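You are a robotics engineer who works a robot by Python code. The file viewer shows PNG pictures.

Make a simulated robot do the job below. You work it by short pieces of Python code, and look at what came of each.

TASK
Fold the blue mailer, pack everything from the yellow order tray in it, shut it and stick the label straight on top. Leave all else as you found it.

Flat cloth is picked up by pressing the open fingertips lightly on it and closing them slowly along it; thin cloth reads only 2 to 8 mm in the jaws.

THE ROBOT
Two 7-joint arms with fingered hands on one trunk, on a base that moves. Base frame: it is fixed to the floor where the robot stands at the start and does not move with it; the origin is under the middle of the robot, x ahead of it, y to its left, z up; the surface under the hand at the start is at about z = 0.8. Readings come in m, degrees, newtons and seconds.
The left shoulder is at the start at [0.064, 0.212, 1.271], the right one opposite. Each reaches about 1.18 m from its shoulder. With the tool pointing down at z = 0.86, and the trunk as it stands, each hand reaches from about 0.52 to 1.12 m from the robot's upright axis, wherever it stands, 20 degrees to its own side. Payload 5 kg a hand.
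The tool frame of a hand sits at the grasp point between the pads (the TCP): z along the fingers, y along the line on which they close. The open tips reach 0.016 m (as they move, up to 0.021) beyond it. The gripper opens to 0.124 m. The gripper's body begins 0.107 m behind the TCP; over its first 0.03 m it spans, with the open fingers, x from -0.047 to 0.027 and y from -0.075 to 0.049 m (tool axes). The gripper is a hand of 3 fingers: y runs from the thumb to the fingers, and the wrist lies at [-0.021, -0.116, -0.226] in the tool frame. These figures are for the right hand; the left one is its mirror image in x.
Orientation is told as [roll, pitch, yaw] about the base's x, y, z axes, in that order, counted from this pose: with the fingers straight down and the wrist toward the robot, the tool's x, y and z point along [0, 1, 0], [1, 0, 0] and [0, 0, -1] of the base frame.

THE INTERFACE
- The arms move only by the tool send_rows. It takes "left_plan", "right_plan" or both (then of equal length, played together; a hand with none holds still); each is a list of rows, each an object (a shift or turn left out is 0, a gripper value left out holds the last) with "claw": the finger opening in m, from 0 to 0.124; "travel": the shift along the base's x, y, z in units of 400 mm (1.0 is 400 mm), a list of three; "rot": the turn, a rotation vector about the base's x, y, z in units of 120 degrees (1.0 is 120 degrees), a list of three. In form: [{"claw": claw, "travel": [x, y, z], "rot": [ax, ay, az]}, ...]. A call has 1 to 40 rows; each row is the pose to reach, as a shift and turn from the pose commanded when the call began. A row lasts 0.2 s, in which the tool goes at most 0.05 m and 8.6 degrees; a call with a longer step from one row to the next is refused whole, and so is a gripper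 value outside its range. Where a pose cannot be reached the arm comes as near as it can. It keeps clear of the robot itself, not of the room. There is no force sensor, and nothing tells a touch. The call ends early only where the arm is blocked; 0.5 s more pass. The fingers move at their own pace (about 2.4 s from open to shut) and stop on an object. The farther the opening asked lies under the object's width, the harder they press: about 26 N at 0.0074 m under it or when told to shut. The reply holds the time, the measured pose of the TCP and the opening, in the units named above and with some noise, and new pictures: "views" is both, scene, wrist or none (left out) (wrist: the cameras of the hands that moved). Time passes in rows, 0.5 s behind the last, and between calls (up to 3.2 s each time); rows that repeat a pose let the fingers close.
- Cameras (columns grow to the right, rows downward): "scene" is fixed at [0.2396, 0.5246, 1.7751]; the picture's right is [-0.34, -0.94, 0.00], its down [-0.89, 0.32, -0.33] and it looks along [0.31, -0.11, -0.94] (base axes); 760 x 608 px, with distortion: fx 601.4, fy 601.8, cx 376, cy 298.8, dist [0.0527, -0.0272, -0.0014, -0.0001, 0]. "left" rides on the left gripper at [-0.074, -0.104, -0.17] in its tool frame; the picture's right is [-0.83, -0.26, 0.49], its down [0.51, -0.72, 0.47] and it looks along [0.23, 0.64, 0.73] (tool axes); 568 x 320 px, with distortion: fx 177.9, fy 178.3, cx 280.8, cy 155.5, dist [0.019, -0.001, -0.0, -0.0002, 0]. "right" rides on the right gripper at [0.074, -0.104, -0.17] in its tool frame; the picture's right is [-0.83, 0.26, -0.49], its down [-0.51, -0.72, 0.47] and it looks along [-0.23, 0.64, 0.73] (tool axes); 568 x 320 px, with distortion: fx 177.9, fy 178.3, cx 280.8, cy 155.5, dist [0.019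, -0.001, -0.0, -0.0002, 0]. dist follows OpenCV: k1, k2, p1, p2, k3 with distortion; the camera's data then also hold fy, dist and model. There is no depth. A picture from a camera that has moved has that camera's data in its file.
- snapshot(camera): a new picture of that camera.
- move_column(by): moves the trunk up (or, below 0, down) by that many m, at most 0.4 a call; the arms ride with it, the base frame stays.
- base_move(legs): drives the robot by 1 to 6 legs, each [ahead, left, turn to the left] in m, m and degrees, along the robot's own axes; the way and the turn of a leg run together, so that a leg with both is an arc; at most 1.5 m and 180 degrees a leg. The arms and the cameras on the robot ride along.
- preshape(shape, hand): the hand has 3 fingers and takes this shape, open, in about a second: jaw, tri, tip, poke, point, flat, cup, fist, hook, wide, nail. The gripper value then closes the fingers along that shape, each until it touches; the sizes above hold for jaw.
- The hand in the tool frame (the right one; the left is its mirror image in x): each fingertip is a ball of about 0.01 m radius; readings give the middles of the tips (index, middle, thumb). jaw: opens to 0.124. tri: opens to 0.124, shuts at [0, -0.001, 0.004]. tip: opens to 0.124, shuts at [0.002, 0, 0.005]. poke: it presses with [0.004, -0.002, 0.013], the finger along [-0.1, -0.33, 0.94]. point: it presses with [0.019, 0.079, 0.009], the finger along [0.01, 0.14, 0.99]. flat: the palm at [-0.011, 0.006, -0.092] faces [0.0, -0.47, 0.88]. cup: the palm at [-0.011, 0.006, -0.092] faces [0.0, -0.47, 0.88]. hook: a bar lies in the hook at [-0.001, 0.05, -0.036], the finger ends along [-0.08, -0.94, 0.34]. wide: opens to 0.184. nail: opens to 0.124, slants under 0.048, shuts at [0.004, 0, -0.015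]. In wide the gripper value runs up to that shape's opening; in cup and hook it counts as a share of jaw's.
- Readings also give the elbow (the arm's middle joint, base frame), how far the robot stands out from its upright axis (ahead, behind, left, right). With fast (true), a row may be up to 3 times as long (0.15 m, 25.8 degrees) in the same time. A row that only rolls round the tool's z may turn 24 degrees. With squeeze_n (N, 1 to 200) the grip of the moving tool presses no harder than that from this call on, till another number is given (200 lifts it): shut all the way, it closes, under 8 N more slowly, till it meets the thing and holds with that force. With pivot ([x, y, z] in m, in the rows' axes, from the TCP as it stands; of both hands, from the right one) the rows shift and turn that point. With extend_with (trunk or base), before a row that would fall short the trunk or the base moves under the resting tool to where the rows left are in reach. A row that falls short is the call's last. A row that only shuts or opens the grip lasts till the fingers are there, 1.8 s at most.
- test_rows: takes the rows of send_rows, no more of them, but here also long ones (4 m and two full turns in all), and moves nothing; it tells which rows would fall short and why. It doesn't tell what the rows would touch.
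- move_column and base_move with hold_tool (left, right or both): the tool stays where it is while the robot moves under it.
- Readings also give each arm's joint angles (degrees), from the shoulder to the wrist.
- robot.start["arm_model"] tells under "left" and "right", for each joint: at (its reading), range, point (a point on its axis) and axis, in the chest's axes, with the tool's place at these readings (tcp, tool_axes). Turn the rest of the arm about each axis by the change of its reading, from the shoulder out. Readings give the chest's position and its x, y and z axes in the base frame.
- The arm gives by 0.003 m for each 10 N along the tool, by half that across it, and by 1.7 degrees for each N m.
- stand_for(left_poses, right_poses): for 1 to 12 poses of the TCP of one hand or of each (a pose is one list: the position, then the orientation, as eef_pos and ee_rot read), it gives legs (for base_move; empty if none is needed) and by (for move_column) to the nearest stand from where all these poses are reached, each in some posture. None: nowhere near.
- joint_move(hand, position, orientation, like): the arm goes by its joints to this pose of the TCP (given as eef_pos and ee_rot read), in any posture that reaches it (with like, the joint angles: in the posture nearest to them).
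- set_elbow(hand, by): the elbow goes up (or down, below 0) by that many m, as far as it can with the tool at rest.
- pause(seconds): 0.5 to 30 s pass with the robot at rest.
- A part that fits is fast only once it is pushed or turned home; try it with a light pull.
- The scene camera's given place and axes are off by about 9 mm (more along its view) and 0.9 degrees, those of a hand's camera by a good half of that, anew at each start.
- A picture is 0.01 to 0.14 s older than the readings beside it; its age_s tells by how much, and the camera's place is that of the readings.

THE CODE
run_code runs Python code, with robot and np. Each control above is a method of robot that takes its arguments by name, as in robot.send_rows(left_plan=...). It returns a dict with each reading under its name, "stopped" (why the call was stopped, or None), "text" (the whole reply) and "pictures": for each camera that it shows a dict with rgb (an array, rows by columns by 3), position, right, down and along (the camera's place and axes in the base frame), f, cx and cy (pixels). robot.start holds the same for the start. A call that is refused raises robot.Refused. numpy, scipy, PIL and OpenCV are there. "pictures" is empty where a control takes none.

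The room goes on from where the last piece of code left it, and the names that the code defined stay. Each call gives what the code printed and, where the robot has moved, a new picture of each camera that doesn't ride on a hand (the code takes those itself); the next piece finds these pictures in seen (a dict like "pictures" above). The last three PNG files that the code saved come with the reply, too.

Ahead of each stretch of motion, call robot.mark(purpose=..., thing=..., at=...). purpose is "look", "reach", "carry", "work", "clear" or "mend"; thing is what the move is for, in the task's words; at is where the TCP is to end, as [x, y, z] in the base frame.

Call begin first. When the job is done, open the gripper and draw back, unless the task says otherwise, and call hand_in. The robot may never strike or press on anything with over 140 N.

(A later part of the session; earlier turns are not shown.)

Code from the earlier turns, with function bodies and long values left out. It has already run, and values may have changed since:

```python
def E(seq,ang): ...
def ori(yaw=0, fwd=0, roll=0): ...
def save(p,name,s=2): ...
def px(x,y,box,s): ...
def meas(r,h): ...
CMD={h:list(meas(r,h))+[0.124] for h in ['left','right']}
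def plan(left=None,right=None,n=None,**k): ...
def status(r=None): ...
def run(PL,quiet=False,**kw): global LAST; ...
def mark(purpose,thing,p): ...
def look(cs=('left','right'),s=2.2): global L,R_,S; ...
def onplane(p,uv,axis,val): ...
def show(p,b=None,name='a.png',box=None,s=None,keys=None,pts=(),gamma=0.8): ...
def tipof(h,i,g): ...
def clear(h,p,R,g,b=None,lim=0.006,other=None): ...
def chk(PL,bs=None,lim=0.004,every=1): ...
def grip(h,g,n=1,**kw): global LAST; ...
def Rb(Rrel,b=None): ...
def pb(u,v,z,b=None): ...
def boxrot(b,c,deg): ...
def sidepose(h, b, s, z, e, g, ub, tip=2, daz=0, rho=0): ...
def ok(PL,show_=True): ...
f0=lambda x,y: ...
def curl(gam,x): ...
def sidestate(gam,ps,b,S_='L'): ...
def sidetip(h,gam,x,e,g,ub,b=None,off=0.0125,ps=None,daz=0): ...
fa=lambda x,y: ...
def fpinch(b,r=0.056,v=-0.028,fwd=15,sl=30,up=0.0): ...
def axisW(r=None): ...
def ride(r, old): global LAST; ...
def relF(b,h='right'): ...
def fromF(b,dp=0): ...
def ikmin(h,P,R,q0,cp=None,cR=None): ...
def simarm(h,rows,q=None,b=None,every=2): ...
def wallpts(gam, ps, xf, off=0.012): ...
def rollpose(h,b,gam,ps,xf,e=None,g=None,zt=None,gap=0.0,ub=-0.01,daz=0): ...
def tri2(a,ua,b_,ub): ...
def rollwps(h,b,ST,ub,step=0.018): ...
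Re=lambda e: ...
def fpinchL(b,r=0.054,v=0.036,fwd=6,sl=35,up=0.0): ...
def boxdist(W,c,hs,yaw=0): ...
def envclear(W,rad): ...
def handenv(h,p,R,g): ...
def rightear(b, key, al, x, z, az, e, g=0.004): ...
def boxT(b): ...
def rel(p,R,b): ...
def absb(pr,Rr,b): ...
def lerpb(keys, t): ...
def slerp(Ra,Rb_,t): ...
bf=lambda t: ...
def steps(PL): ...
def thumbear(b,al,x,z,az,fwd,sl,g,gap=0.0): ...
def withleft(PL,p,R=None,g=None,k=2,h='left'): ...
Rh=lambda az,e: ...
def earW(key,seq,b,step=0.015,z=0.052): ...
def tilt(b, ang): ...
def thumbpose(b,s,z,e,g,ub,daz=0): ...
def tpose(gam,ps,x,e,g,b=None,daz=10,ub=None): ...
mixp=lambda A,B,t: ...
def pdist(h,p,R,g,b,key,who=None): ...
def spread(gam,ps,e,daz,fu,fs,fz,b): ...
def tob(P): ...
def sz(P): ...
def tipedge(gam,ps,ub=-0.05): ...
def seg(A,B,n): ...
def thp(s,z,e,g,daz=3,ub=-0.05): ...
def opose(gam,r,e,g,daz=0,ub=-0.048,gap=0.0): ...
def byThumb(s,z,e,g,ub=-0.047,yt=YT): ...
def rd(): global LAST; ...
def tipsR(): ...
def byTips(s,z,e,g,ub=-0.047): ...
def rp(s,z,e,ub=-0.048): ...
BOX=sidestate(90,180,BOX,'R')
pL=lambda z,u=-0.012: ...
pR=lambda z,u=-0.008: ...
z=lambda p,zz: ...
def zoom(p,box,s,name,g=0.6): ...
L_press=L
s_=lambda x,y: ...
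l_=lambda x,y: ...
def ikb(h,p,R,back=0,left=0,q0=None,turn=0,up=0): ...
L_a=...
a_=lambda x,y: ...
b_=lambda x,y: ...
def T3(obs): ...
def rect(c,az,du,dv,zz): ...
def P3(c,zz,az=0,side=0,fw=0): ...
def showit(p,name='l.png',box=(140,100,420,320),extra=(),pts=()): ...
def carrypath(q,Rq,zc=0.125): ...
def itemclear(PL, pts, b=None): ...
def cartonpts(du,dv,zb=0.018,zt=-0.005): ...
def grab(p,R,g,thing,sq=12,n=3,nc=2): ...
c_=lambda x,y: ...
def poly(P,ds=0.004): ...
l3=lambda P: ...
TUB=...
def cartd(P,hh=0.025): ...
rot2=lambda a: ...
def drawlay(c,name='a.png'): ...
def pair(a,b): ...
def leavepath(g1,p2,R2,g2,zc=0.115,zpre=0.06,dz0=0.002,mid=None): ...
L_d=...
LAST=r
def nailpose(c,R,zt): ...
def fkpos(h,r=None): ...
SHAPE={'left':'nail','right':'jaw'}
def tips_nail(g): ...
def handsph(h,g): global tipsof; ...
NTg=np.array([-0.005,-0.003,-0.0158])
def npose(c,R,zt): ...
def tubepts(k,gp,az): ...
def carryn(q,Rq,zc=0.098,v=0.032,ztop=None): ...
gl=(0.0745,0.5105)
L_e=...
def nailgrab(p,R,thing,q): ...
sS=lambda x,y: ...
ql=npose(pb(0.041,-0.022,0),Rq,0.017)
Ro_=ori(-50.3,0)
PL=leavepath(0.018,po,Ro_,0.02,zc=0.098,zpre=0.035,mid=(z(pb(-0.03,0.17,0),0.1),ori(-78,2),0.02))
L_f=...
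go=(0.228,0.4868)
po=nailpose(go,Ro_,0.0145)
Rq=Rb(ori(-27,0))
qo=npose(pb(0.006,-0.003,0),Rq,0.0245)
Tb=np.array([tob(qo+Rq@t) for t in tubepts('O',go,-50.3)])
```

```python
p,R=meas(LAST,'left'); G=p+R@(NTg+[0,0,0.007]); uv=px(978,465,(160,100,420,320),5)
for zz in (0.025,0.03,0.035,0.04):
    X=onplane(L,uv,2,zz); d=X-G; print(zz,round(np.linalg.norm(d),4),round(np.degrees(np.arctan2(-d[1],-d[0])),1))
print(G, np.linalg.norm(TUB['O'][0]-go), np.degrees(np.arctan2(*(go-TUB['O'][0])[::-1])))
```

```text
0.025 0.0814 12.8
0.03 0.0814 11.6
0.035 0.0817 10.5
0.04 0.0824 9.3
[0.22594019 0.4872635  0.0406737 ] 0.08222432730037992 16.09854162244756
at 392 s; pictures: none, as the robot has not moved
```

```python
Rq=Rb(ori(-21,0)); qo=npose(pb(0.006,-0.003,0),Rq,0.025); print(clear('left',qo,Rq,0.016,BOX,0.02))
PL=carryn(qo,Rq,zc=0.11); print(len(PL['left']),itemclear(PL,tubepts('O',go,-45))); chk(PL,lim=0.006); steps(PL)
if ok(PL):
    mark('carry','copper offset bend',qo); r=run(PL); print(r['left_fingertips']); look(()); show(L,BOX,'l.png',box=(140,60,500,320))
e_=lambda x,y:px(x,y,(370,30,568,180),7)
for zz in (0.02,0.024):
    P=np.array([onplane(L_d,e_(*c),2,zz) for c in [(460,183),(752,196),(527,473),(257,428)]]); print('grey',zz,P.round(3).tolist(),P.mean(0).round(4),[round(np.linalg.norm(P[i]-P[i-1]),4) for i in range(4)],[round(np.degrees(np.arctan2(*(P[i]-P[i-1])[1::-1])),1) for i in range(4)])
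f_=lambda x,y:px(x,y,(160,100,420,320),5)
print(T3([(L_d,e_(257,428)),(L_e,f_(1054,637))]),T3([(L_d,e_(527,473)),(L_e,f_(1087,903))]))
print('foot',onplane(L_d,e_(257,495),2,0.004).round(3),onplane(L_d,e_(500,545),2,0.004).round(3))
print('near rim',[onplane(L_d,e_(*c),2,0.018).round(3) for c in [(300,68),(1350,212)]])
print('green',[onplane(L_f,f_(*c),2,0.021).round(3) for c in [(240,920),(352,995)]],T3([(L_f,f_(352,995)),(L_a,a_(240,545)),(L_press,l_(192,548))]))
```

```text
{'base': ('index', 12), 'B': ('index', 16), 'lid': ('middle', 16), 'table': ('index', 14)}
17 (20, ('B', 16))
left max step 0.0319 0.4
every row is in reach
["left joints allow a turn about the tool's z of: [180.0, -90.0]"]
t 395.9 stopped None
left pos [0.1455 0.1527 0.0101] err mm [ 0.4 -0.9  0.9] rot err [-0.1 -0.4 -0.2] w 0.0011 q [71.3, 31.3, -58.3, 95.6, 44.6, -62.0, 16.4] elbow [-0.16  0.63  0.19]
   tips [[0.1475, 0.1405, 0.0245], [0.1519, 0.1637, 0.0796], [0.135, 0.1614, 0.0258]]
right pos [-0.0592 -0.1086  0.1685] err mm [-1.5  0.7 -1.6] rot err [ 0.  -0.1  0.3] w 0.0585 q [33.7, 58.3, -6.6, 117.9, 94.0, -58.5, -35.7] elbow [-0.58 -0.37  0.22]
   tips [[-0.0406, -0.0739, 0.1775], [-0.0206, -0.0892, 0.1776], [-0.0823, -0.1371, 0.1516]]
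[[-0.0069, 0.0103, -0.0144], [0.0125, -0.0032, -0.0695], [-0.0015, -0.0135, -0.0158]]
grey 0.02 [[-0.081, 0.489, 0.02], [-0.094, 0.527, 0.02], [-0.037, 0.547, 0.02], [-0.023, 0.509, 0.02]] [-0.0585  0.5181  0.02  ] [np.float64(0.061), np.float64(0.0404), np.float64(0.0604), np.float64(0.0406)] [np.float64(-160.7), np.float64(108.8), np.float64(19.6), np.float64(-70.3)]
grey 0.024 [[-0.077, 0.492, 0.024], [-0.09, 0.53, 0.024], [-0.034, 0.55, 0.024], [-0.02, 0.512, 0.024]] [-0.0552  0.5209  0.024 ] [np.float64(0.0599), np.float64(0.0396), np.float64(0.0592), np.float64(0.0398)] [np.float64(-160.7), np.float64(108.8), np.float64(19.6), np.float64(-70.3)]
(array([-0.0217,  0.512 ,  0.0226]), [[0.9, 0.1], [-0.6, -1.2]]) (array([-0.0343,  0.5496,  0.0236]), [[0.3, -0.0], [-0.2, -0.4]])
foot [-0.022  0.51   0.004] [-0.035  0.547  0.004]
near rim [array([-0.096,  0.435,  0.018]), array([-0.116,  0.58 ,  0.018])]
green [array([0.295, 0.613, 0.021]), array([0.255, 0.61 , 0.021])] (array([0.2536, 0.6101, 0.019 ]), [[2.2, 0.2], [-0.5, -0.9], [-0.4, 0.2]])
at 396 s; pictures: scene, l.png
```

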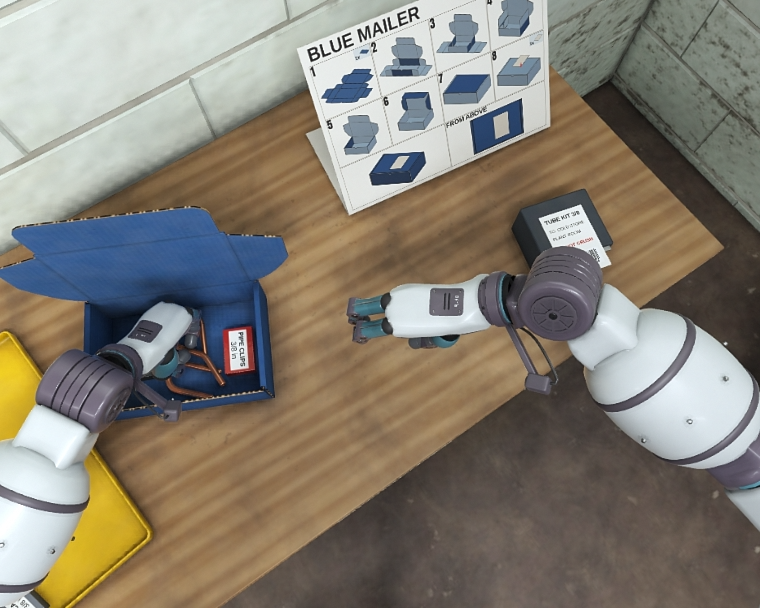

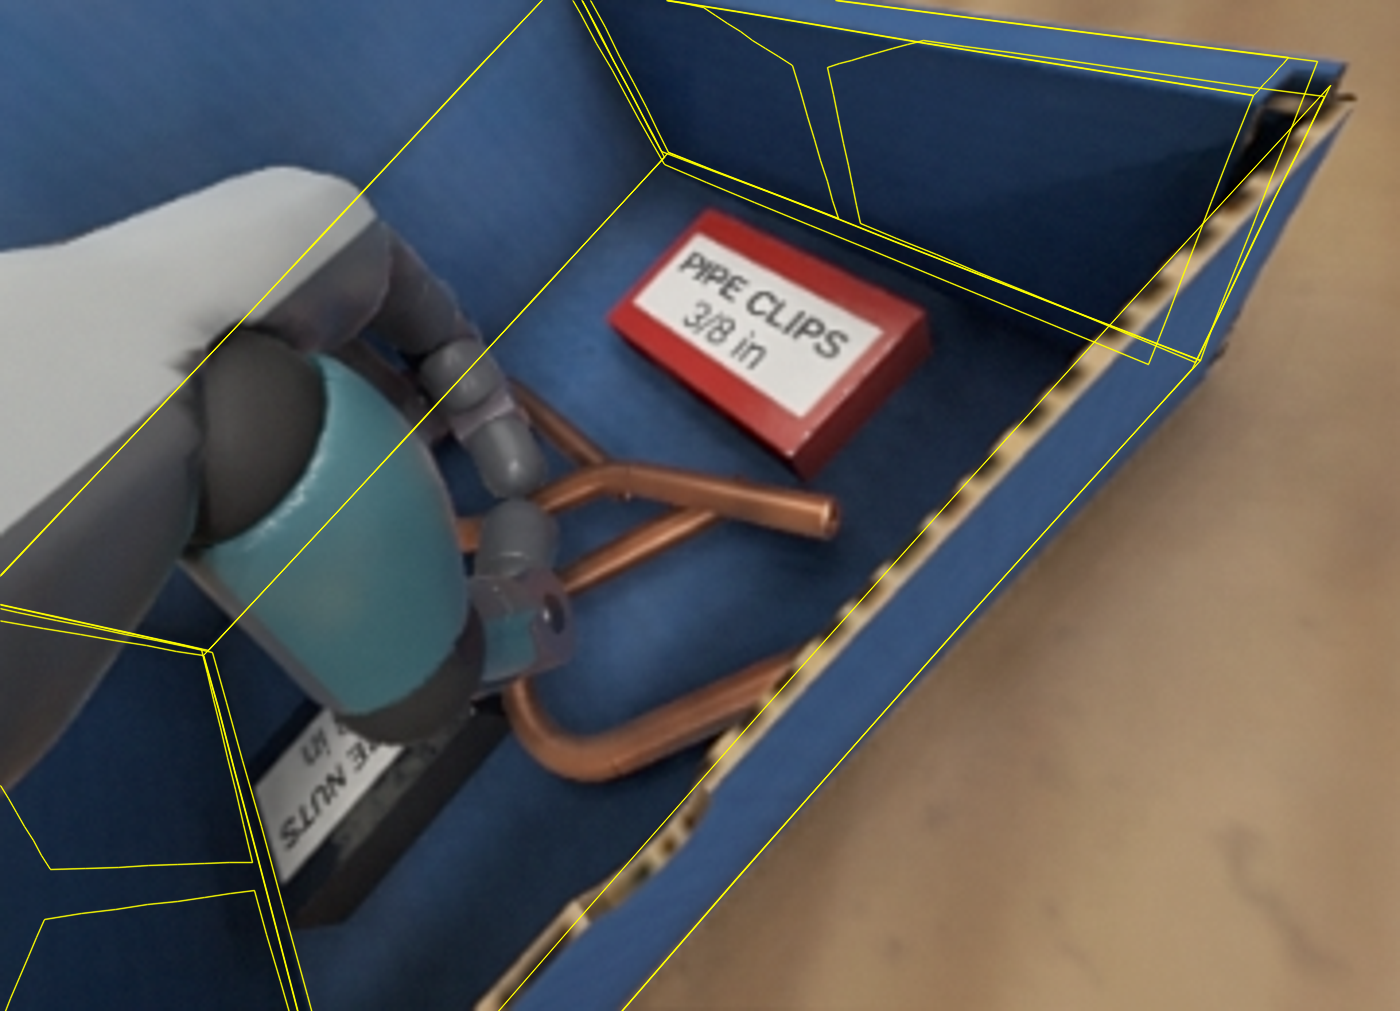

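```python
ITEMS={'grey':dict(c=(-0.0565,0.520),az=19.5,du=0.060,dv=0.040,h=0.0228),'green':dict(c=(0.2735,0.583),az=4,du=0.039,dv=0.055,h=0.0205)}
Rg=ori(-70.5,0); pg=P3((-0.0565,0.520),0.0215,-70.5,side=-0.002)
PL=leavepath(0.02,pg,Rg,0.05,zc=0.10,zpre=0.065); print(len(PL['left'])); steps(PL); chk(PL,lim=0.007); simarm('left',PL['left'],every=5)
if ok(PL):
    mark('reach','end caps carton',pg); r=run(PL,squeeze_n=200,quiet=True)
    r=robot.preshape(shape='jaw',hand='left'); LAST=r; CMD['left'][2]=0.124; SHAPE['left']='jaw'; status(); look(())
    showit(L,pts=[pg+Rg@tipof('left',i,0.055) for i in range(3)],box=(160,100,420,320))
    show(S,BOX,'s.png',box=(40,260,320,450),keys=['F'])
```

```text
16
left max step 0.0375 2.4
0 [0.145 0.154 0.009] [ 71  31 -58  95  45 -62  17] 0.0 0.0 el [-0.16  0.62  0.19] env 94 box 105
5 [0.115 0.208 0.099] [ 74  39 -55 107  53 -68  15] 0.0 0.0 el [-0.16  0.68  0.23] env 133 box 196
10 [0.024 0.372 0.094] [ 64  63 -50 120  71 -57  -4] 0.0 0.0 el [-0.28  0.84  0.3 ] env 194 box 316
15 [-0.058  0.519  0.065] [ 53  86 -51 123  96 -41 -36] 0.0 0.0 el [-0.39  0.92  0.43] env 220 box 444
every row is in reach
["left joints allow a turn about the tool's z of: [170.0, -160.0]"]
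t 401.5 stopped None
left pos [-0.058   0.5214  0.0641] err mm [ 0.4  2.  -0.9] rot err [-0.1 -0.3  0.1] w 0.1101 q [51.0, 86.3, -49.5, 122.6, 96.1, -40.0, -36.3] elbow [-0.39  0.92  0.43]
   tips [[-0.042, 0.4533, 0.0607], [-0.0219, 0.4686, 0.0593], [-0.0823, 0.5868, 0.0608]]
right pos [-0.0592 -0.1087  0.1684] err mm [-1.5  0.6 -1.7] rot err [-0.  -0.2  0.3] w 0.0585 q [33.7, 58.3, -6.6, 117.9, 94.0, -58.5, -35.8] elbow [-0.58 -0.37  0.22]
   tips [[-0.0406, -0.0739, 0.1774], [-0.0207, -0.0892, 0.1776], [-0.0823, -0.1372, 0.1515]]
at 402 s; pictures: scene, l.png, s.png
```

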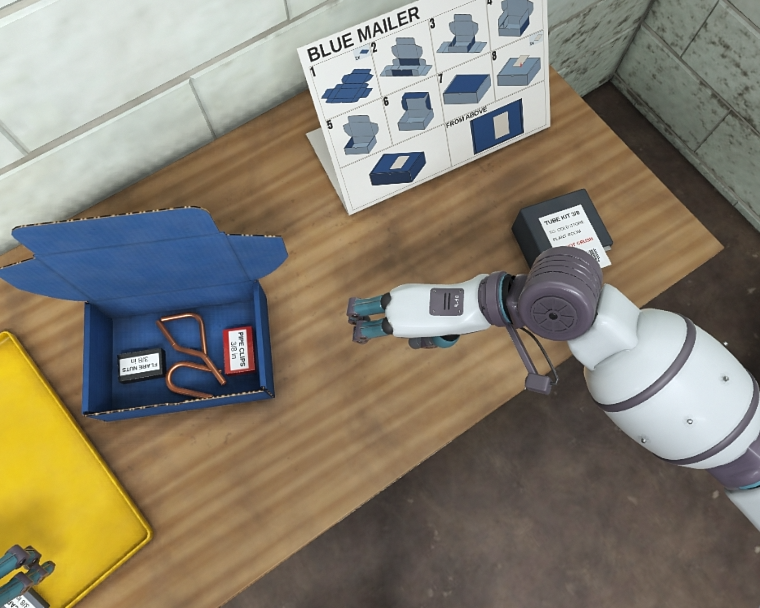

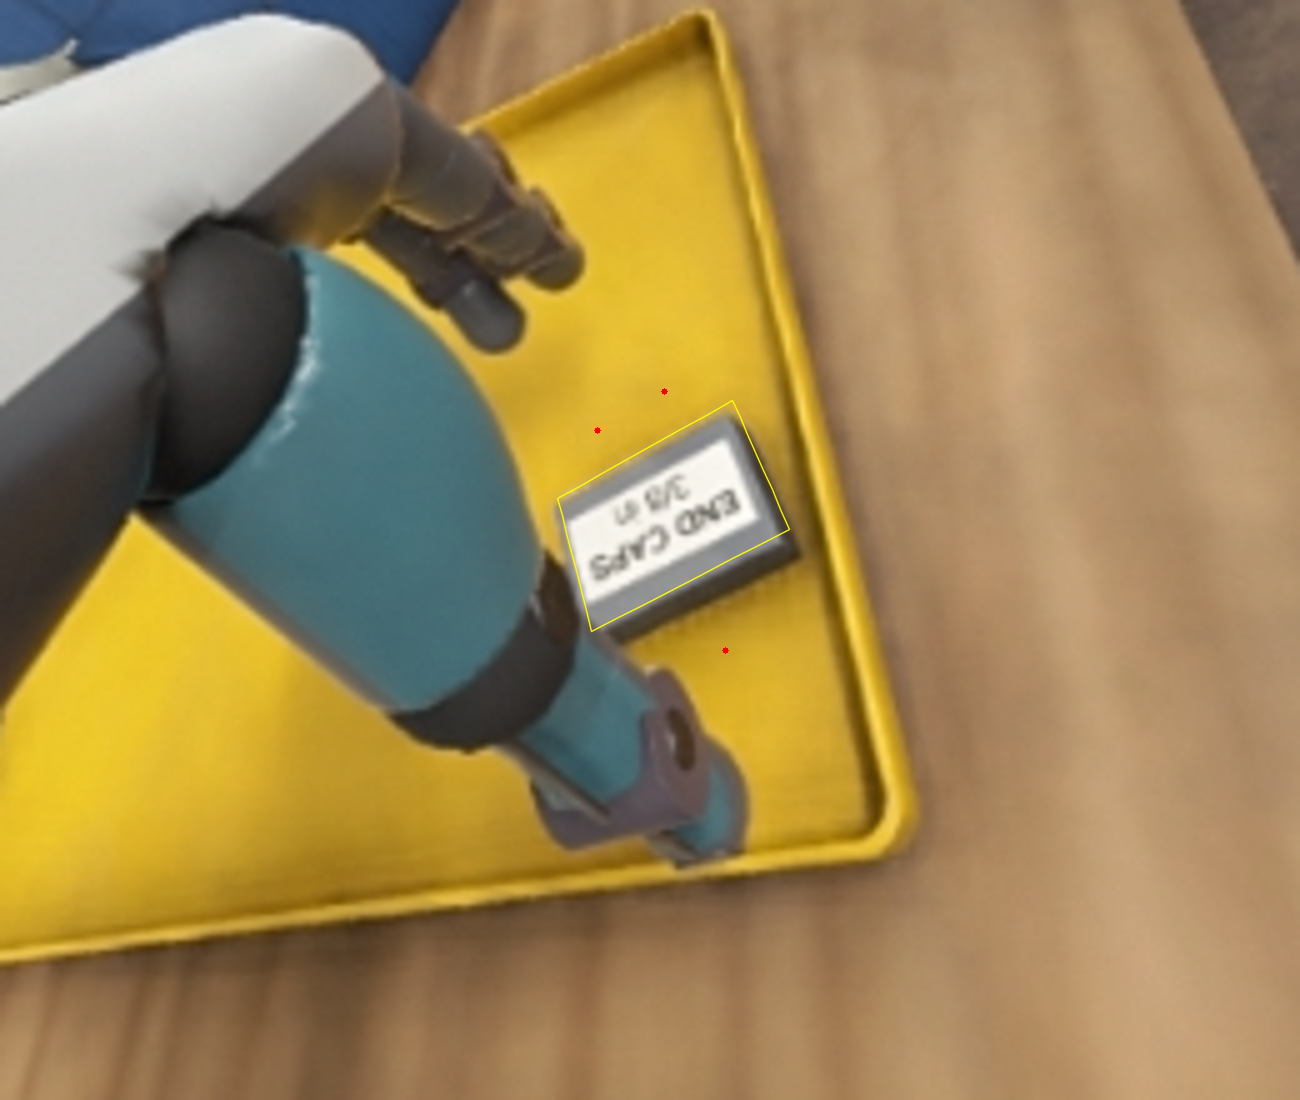

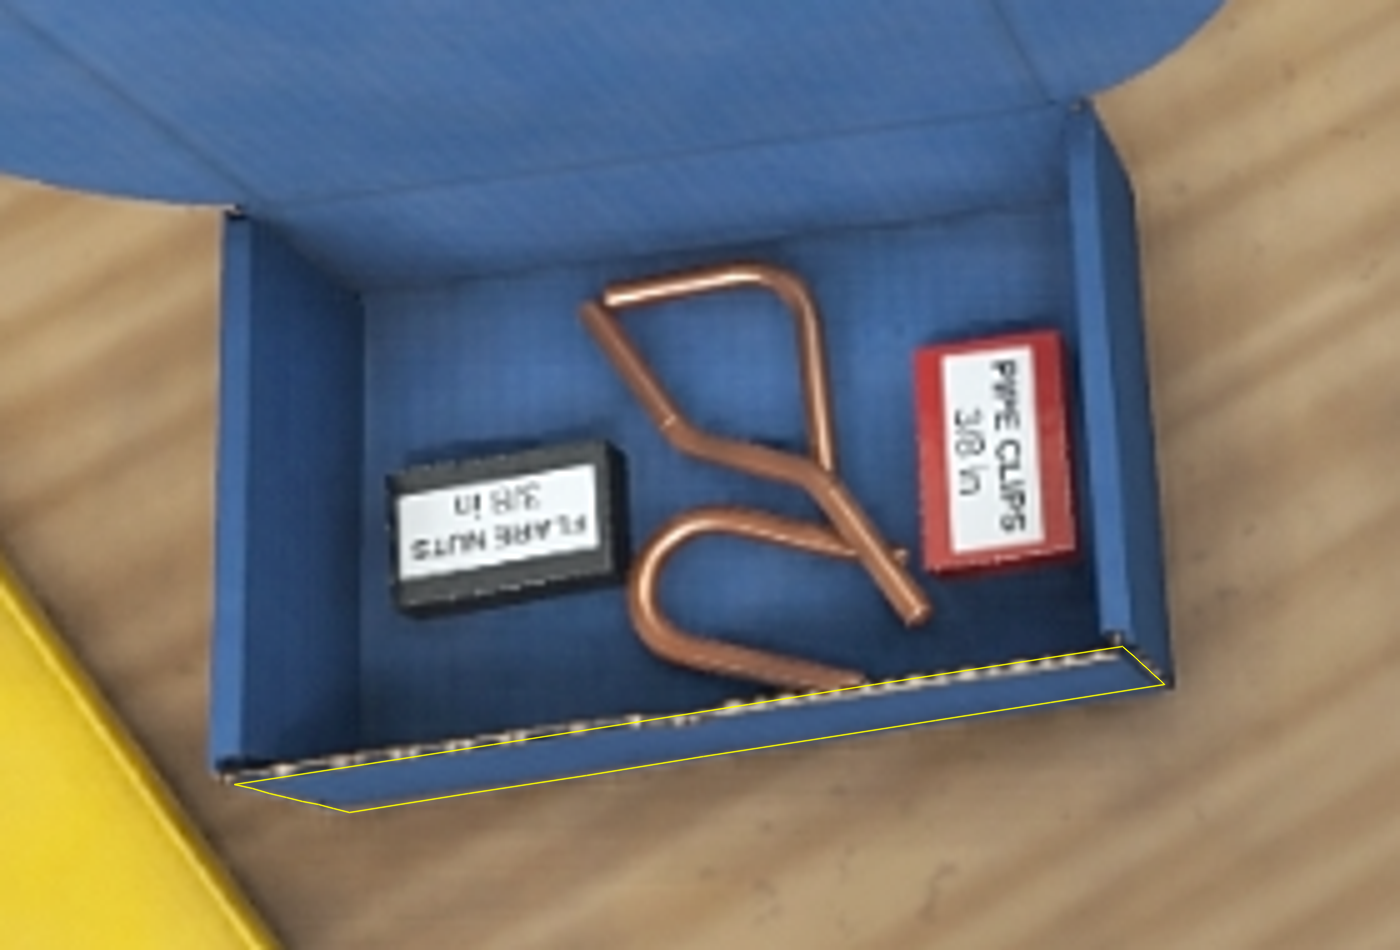

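```python
pg=P3((-0.057,0.522),0.0215,-70.5,side=-0.002); p0=CMD['left'][0]
mark('reach','end caps carton',pg)
r=run({'left':[(p0+(pg-p0)*t,Rg,0.054) for t in (0.15,0.32,0.5,0.7,0.88,1)]},quiet=True); print(r['left_gripper_width'],((meas(r,'left')[0]-pg)*1000).round(1))
r=grip('left',0.0,n=4,squeeze_n=12); w=r['left_gripper_width']
Rq=Rb(ori(0,0)); qk=z(pb(-0.005,0.071,0),0.0395)
def carrypath(q,Rq,zc=0.125):
    p,R,g=CMD['left']; d=q-p; d[2]=0; dn=d/np.linalg.norm(d); D=np.linalg.norm(d); sw=min(0.16,max(0.04,(tob(p)[1]-0.22)))
    return plan(left=[(p+[0,0,0.012],R,g,0.015),(p+[0,0,0.045]+dn*0.004,R,g,0.03),(z(p+dn*sw,zc),slerp(R,Rq,sw/D),g),(z(q-dn*0.02,zc),Rq,g),(z(q,zc-0.025),Rq,g,0.035),(q+[0,0,0.018],Rq,g,0.03),(q,Rq,g,0.011)])
PL=carrypath(qk,Rq); print(len(PL['left']),itemclear(PL,cartonpts(0.04,0.066))); chk({'left':[(p,R,0.04) for p,R,g in PL['left']]},lim=0.004); steps(PL)
if 0.032<w<0.042 and ok(PL):
    mark('carry','end caps carton',qk); r=run(PL); look(()); show(L,BOX,'l.png',box=(140,60,500,320))
```

```text
["left joints allow a turn about the tool's z of: [170.0, -130.0]"]
0.0526 [ 0.6  1.8 -1.1]
grip left 0.0364 [[-0.0082, 0.0245, 0.0047], [0.0154, 0.0269, 0.0046], [-0.0004, -0.03, 0.0029]] 404.6 None
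16 (22, ('iL', 15))
left max step 0.0383 5.0
every row is in reach
["left joints allow a turn about the tool's z of: [200.0, -70.0]"]
t 408.2 stopped None
left pos [0.161  0.2238 0.0399] err mm [ 0.1 -0.1  0.4] rot err [ 0.1  0.2 -0.2] w 0.0359 q [70.7, 36.4, -55.9, 101.8, 35.3, -70.4, 37.9] elbow [-0.17  0.67  0.21]
   tips [[0.1796, 0.2059, 0.0351], [0.1917, 0.2269, 0.0351], [0.1349, 0.2363, 0.0365]]
right pos [-0.0595 -0.1088  0.1687] err mm [-1.7  0.5 -1.4] rot err [-0.1 -0.3  0.3] w 0.0585 q [33.7, 58.3, -6.6, 117.9, 94.0, -58.5, -35.7] elbow [-0.58 -0.37  0.22]
   tips [[-0.0408, -0.074, 0.1777], [-0.0209, -0.0893, 0.1779], [-0.0825, -0.1373, 0.1518]]
at 408 s; pictures: scene, l.png
```

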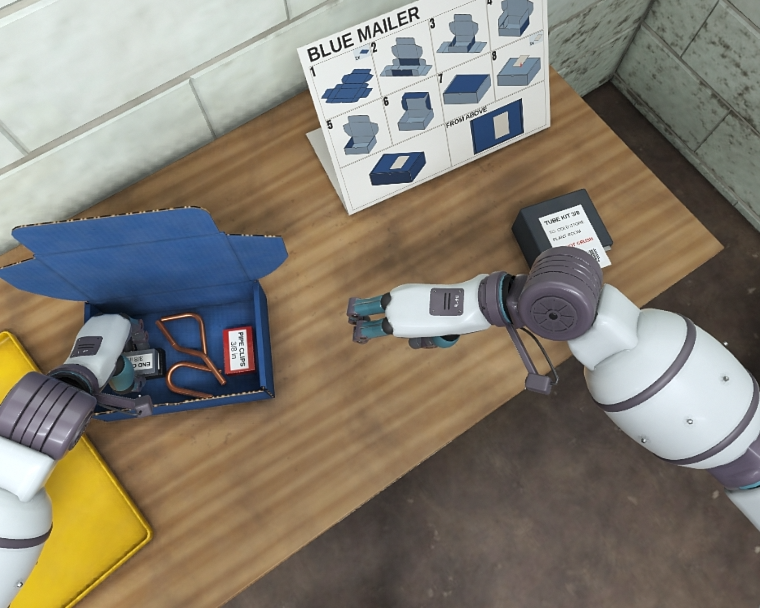

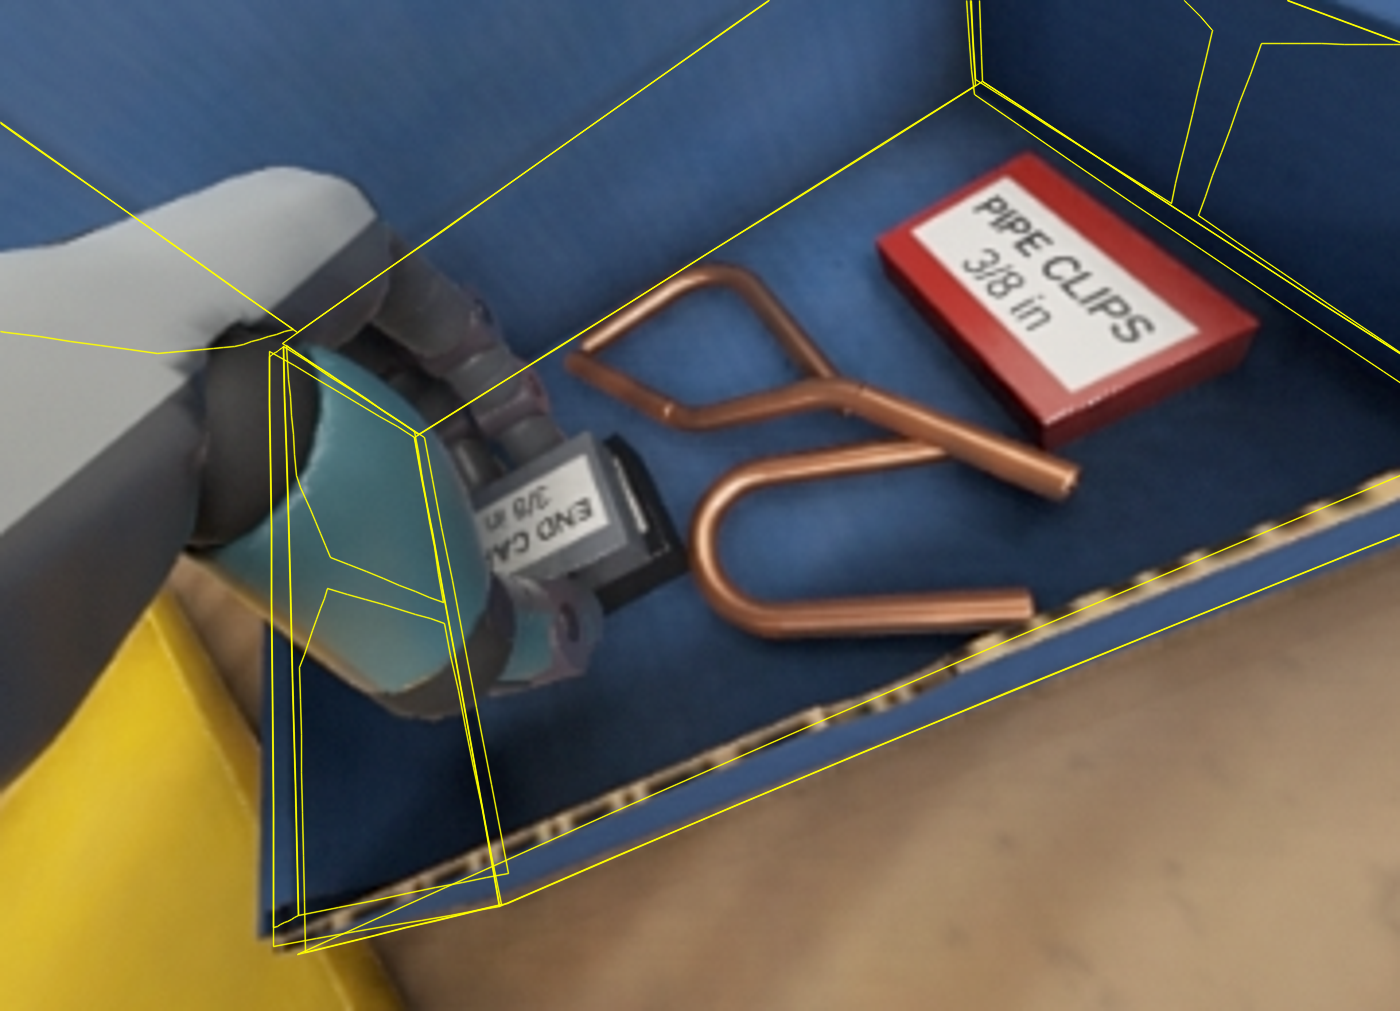

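```python
ITEMS.pop('grey',None)
Rn=ori(-86,0); pn=P3((0.2715,0.5825),0.0205)
PL=leavepath(0.052,pn,Rn,0.063,zc=0.115,zpre=0.055); print(len(PL['left'])); steps(PL); chk(PL,lim=0.006); simarm('left',PL['left'],every=5)
C,rad,nm=handsph('left',0.063); W=C@Rn.T+pn; m=W[:,2]>0.07; print('env',envclear(W[m],rad[m]).min())
if ok(PL):
    mark('reach','braze rings carton',pn); r=run(PL); look(())
    showit(L,pts=[pn+Rn@tipof('left',i,0.063) for i in range(3)],box=(200,140,400,300)); L_g=L
    show(S,BOX,'s.png',box=(40,260,320,450),keys=['F'])
    save(L,'a.png',2.4)
```

```text
15
left max step 0.0371 6.6
0 [0.161 0.224 0.04 ] [ 71  36 -56 102  35 -70  38] 0.0 0.0 el [-0.17  0.66  0.21] env 106 box 145
5 [0.183 0.296 0.113] [ 75  44 -51 102  52 -68  20] 0.0 0.0 el [-0.17  0.72  0.26] env 155 box 225
10 [0.238 0.474 0.108] [ 76  50 -44  79  89 -71 -45] 0.0 0.0 el [-0.19  0.76  0.29] env 186 box 323
14 [0.272 0.582 0.055] [ 80  45 -44  53  96 -84 -81] 0.0 0.0 el [-0.16  0.72  0.29] env 137 box 362
env 0.02081021087565619
every row is in reach
["left joints allow a turn about the tool's z of: [50.0, -260.0]"]
t 412.7 stopped None
left pos [0.2712 0.5843 0.0526] err mm [-0.3  1.8 -2.4] rot err [-0.5 -0.1  0.2] w 0.0613 q [80.9, 46.0, -45.9, 52.8, 98.0, -83.0, -80.9] elbow [-0.16  0.73  0.29]
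   tips [[0.2652, 0.5433, 0.0474], [0.2901, 0.545, 0.0485], [0.2683, 0.6258, 0.0495]]
right pos [-0.0581 -0.1091  0.1685] err mm [-0.3  0.2 -1.6] rot err [-0.1 -0.3  0.3] w 0.0585 q [33.9, 58.4, -6.5, 118.0, 94.0, -58.6, -35.6] elbow [-0.58 -0.37  0.22]
   tips [[-0.0395, -0.0743, 0.1775], [-0.0196, -0.0896, 0.1777], [-0.0811, -0.1376, 0.1516]]
at 413 s; pictures: scene, l.png, s.png, a.png
```

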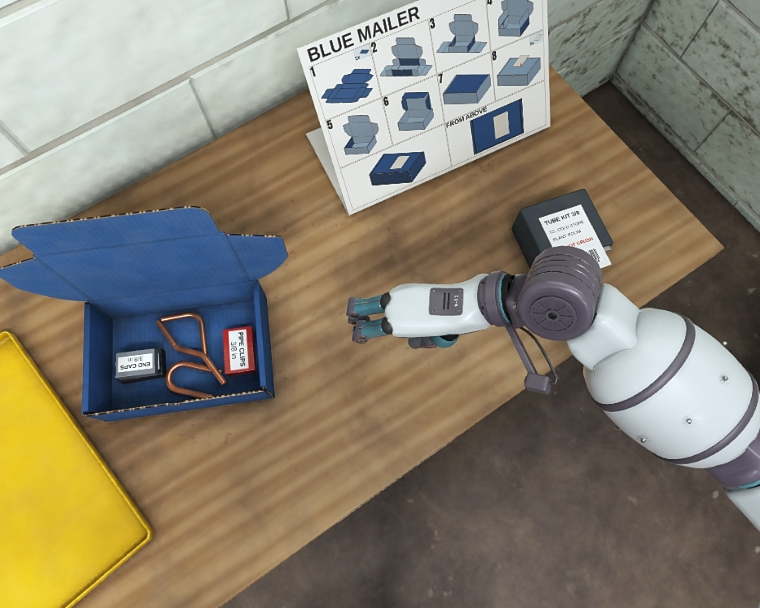

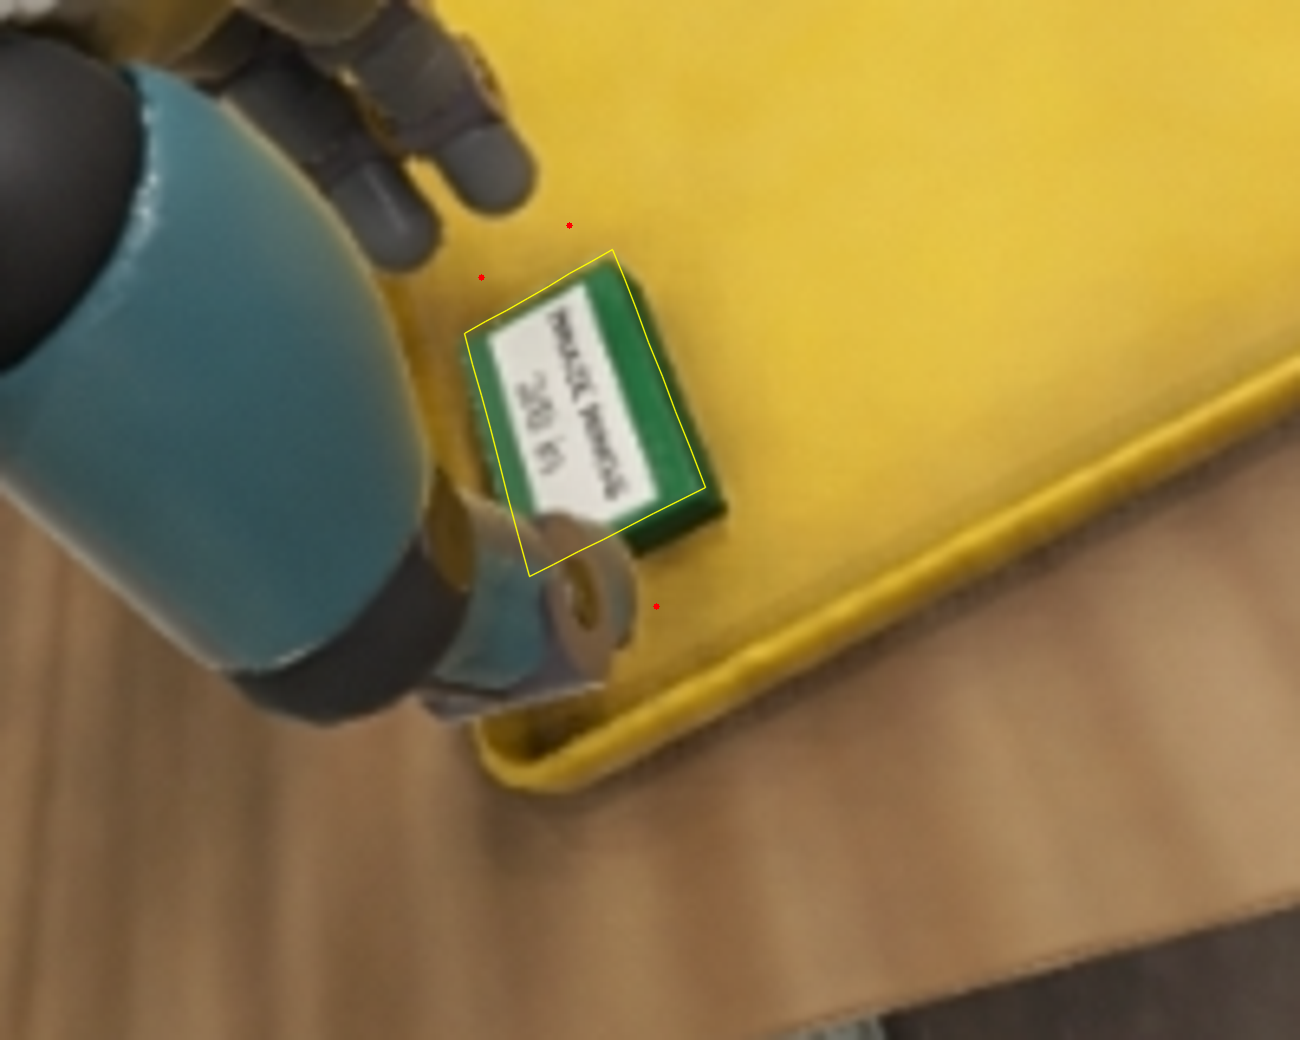

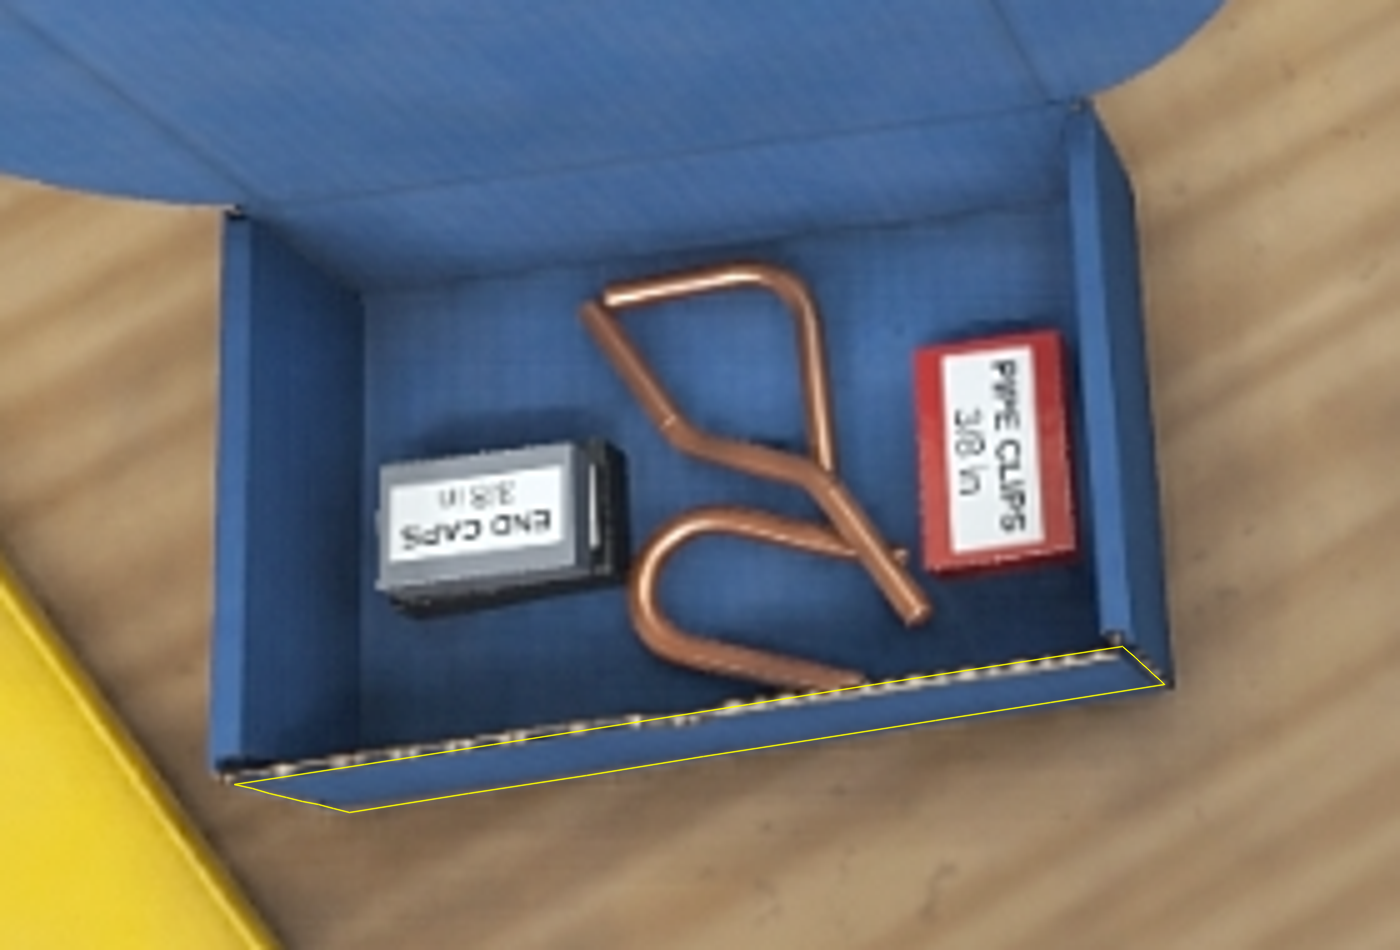

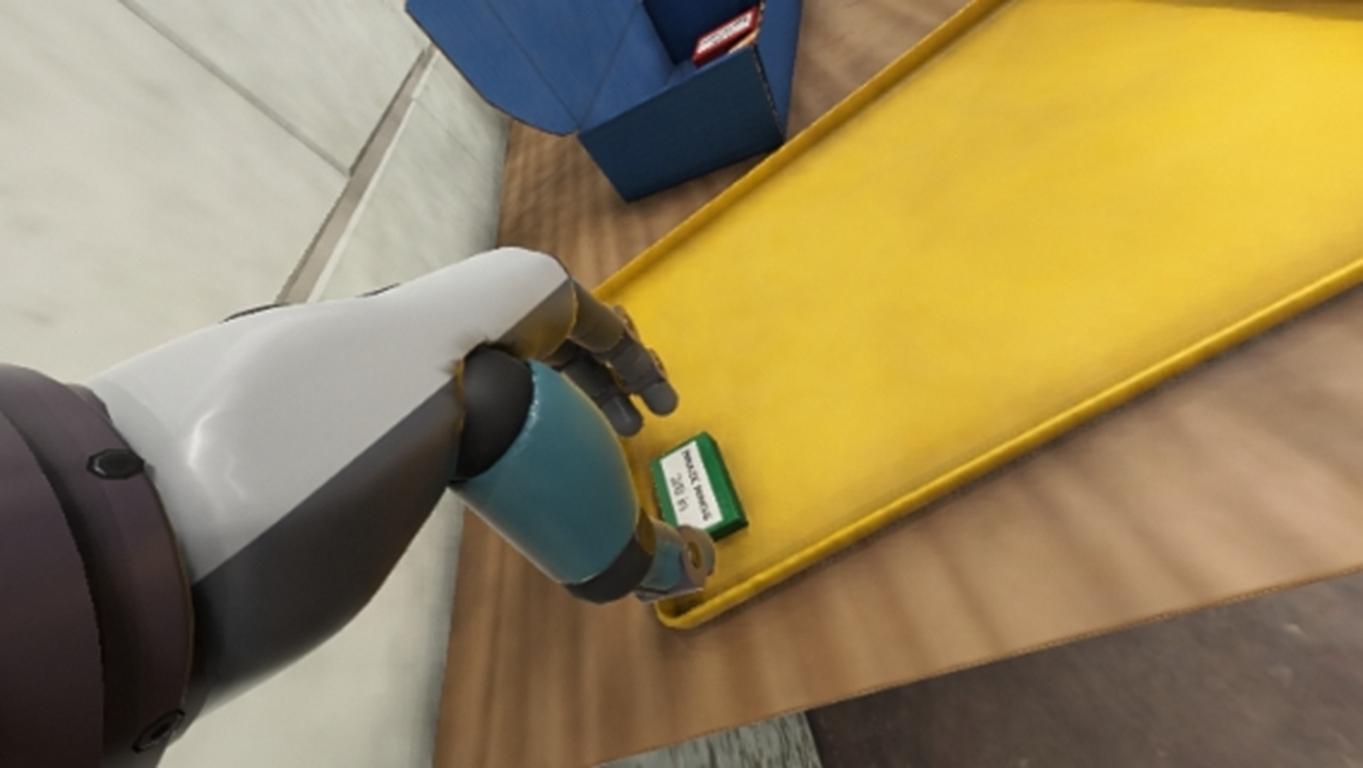

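```python
pn=P3((0.2720,0.5825),0.0212)
w=grab(pn,Rn,0.063,'braze rings carton',sq=12,nc=4)
Rq=Rb(ori(-3,0)); qk=z(pb(-0.005,-0.086,0),0.0385)
PL=carrypath(qk,Rq); print(len(PL['left']),itemclear(PL,cartonpts(0.056,0.045))); chk({'left':[(p,R,0.055) for p,R,g in PL['left']]},lim=0.006); steps(PL)
if w and 0.046<w<0.057 and ok(PL):
    mark('carry','braze rings carton',qk); r=run(PL); look(()); show(L,BOX,'l.png',box=(140,60,500,320))
```

```text
["left joints allow a turn about the tool's z of: [40.0, -250.0]"]
err [-1.   0.5 -0.3]
grip left 0.0495 [[-0.0088, 0.0336, 0.0044], [0.0161, 0.0356, 0.0051], [0.0003, -0.036, 0.0023]] 415.2 None
19 (15, ('iR', 18))
left max step 0.0397 4.6
every row is in reach
["left joints allow a turn about the tool's z of: [210.0, -60.0]"]
t 419.5 stopped None
left pos [0.092  0.0821 0.0397] err mm [-2.1  0.2  1.2] rot err [-0.  -0.4  0.1] w 0.0493 q [72.8, 24.4, -63.0, 102.8, 27.3, -76.9, 46.3] elbow [-0.15  0.57  0.18]
   tips [[0.1176, 0.0585, 0.0355], [0.1296, 0.08, 0.0348], [0.0604, 0.0993, 0.0371]]
right pos [-0.0584 -0.1087  0.169 ] err mm [-0.7  0.6 -1.1] rot err [-0.1 -0.3  0.3] w 0.0585 q [33.8, 58.3, -6.6, 117.9, 94.0, -58.5, -35.7] elbow [-0.58 -0.37  0.22]
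   tips [[-0.0398, -0.0739, 0.178], [-0.0199, -0.0892, 0.1782], [-0.0815, -0.1372, 0.1521]]
at 419 s; pictures: scene, l.png
```

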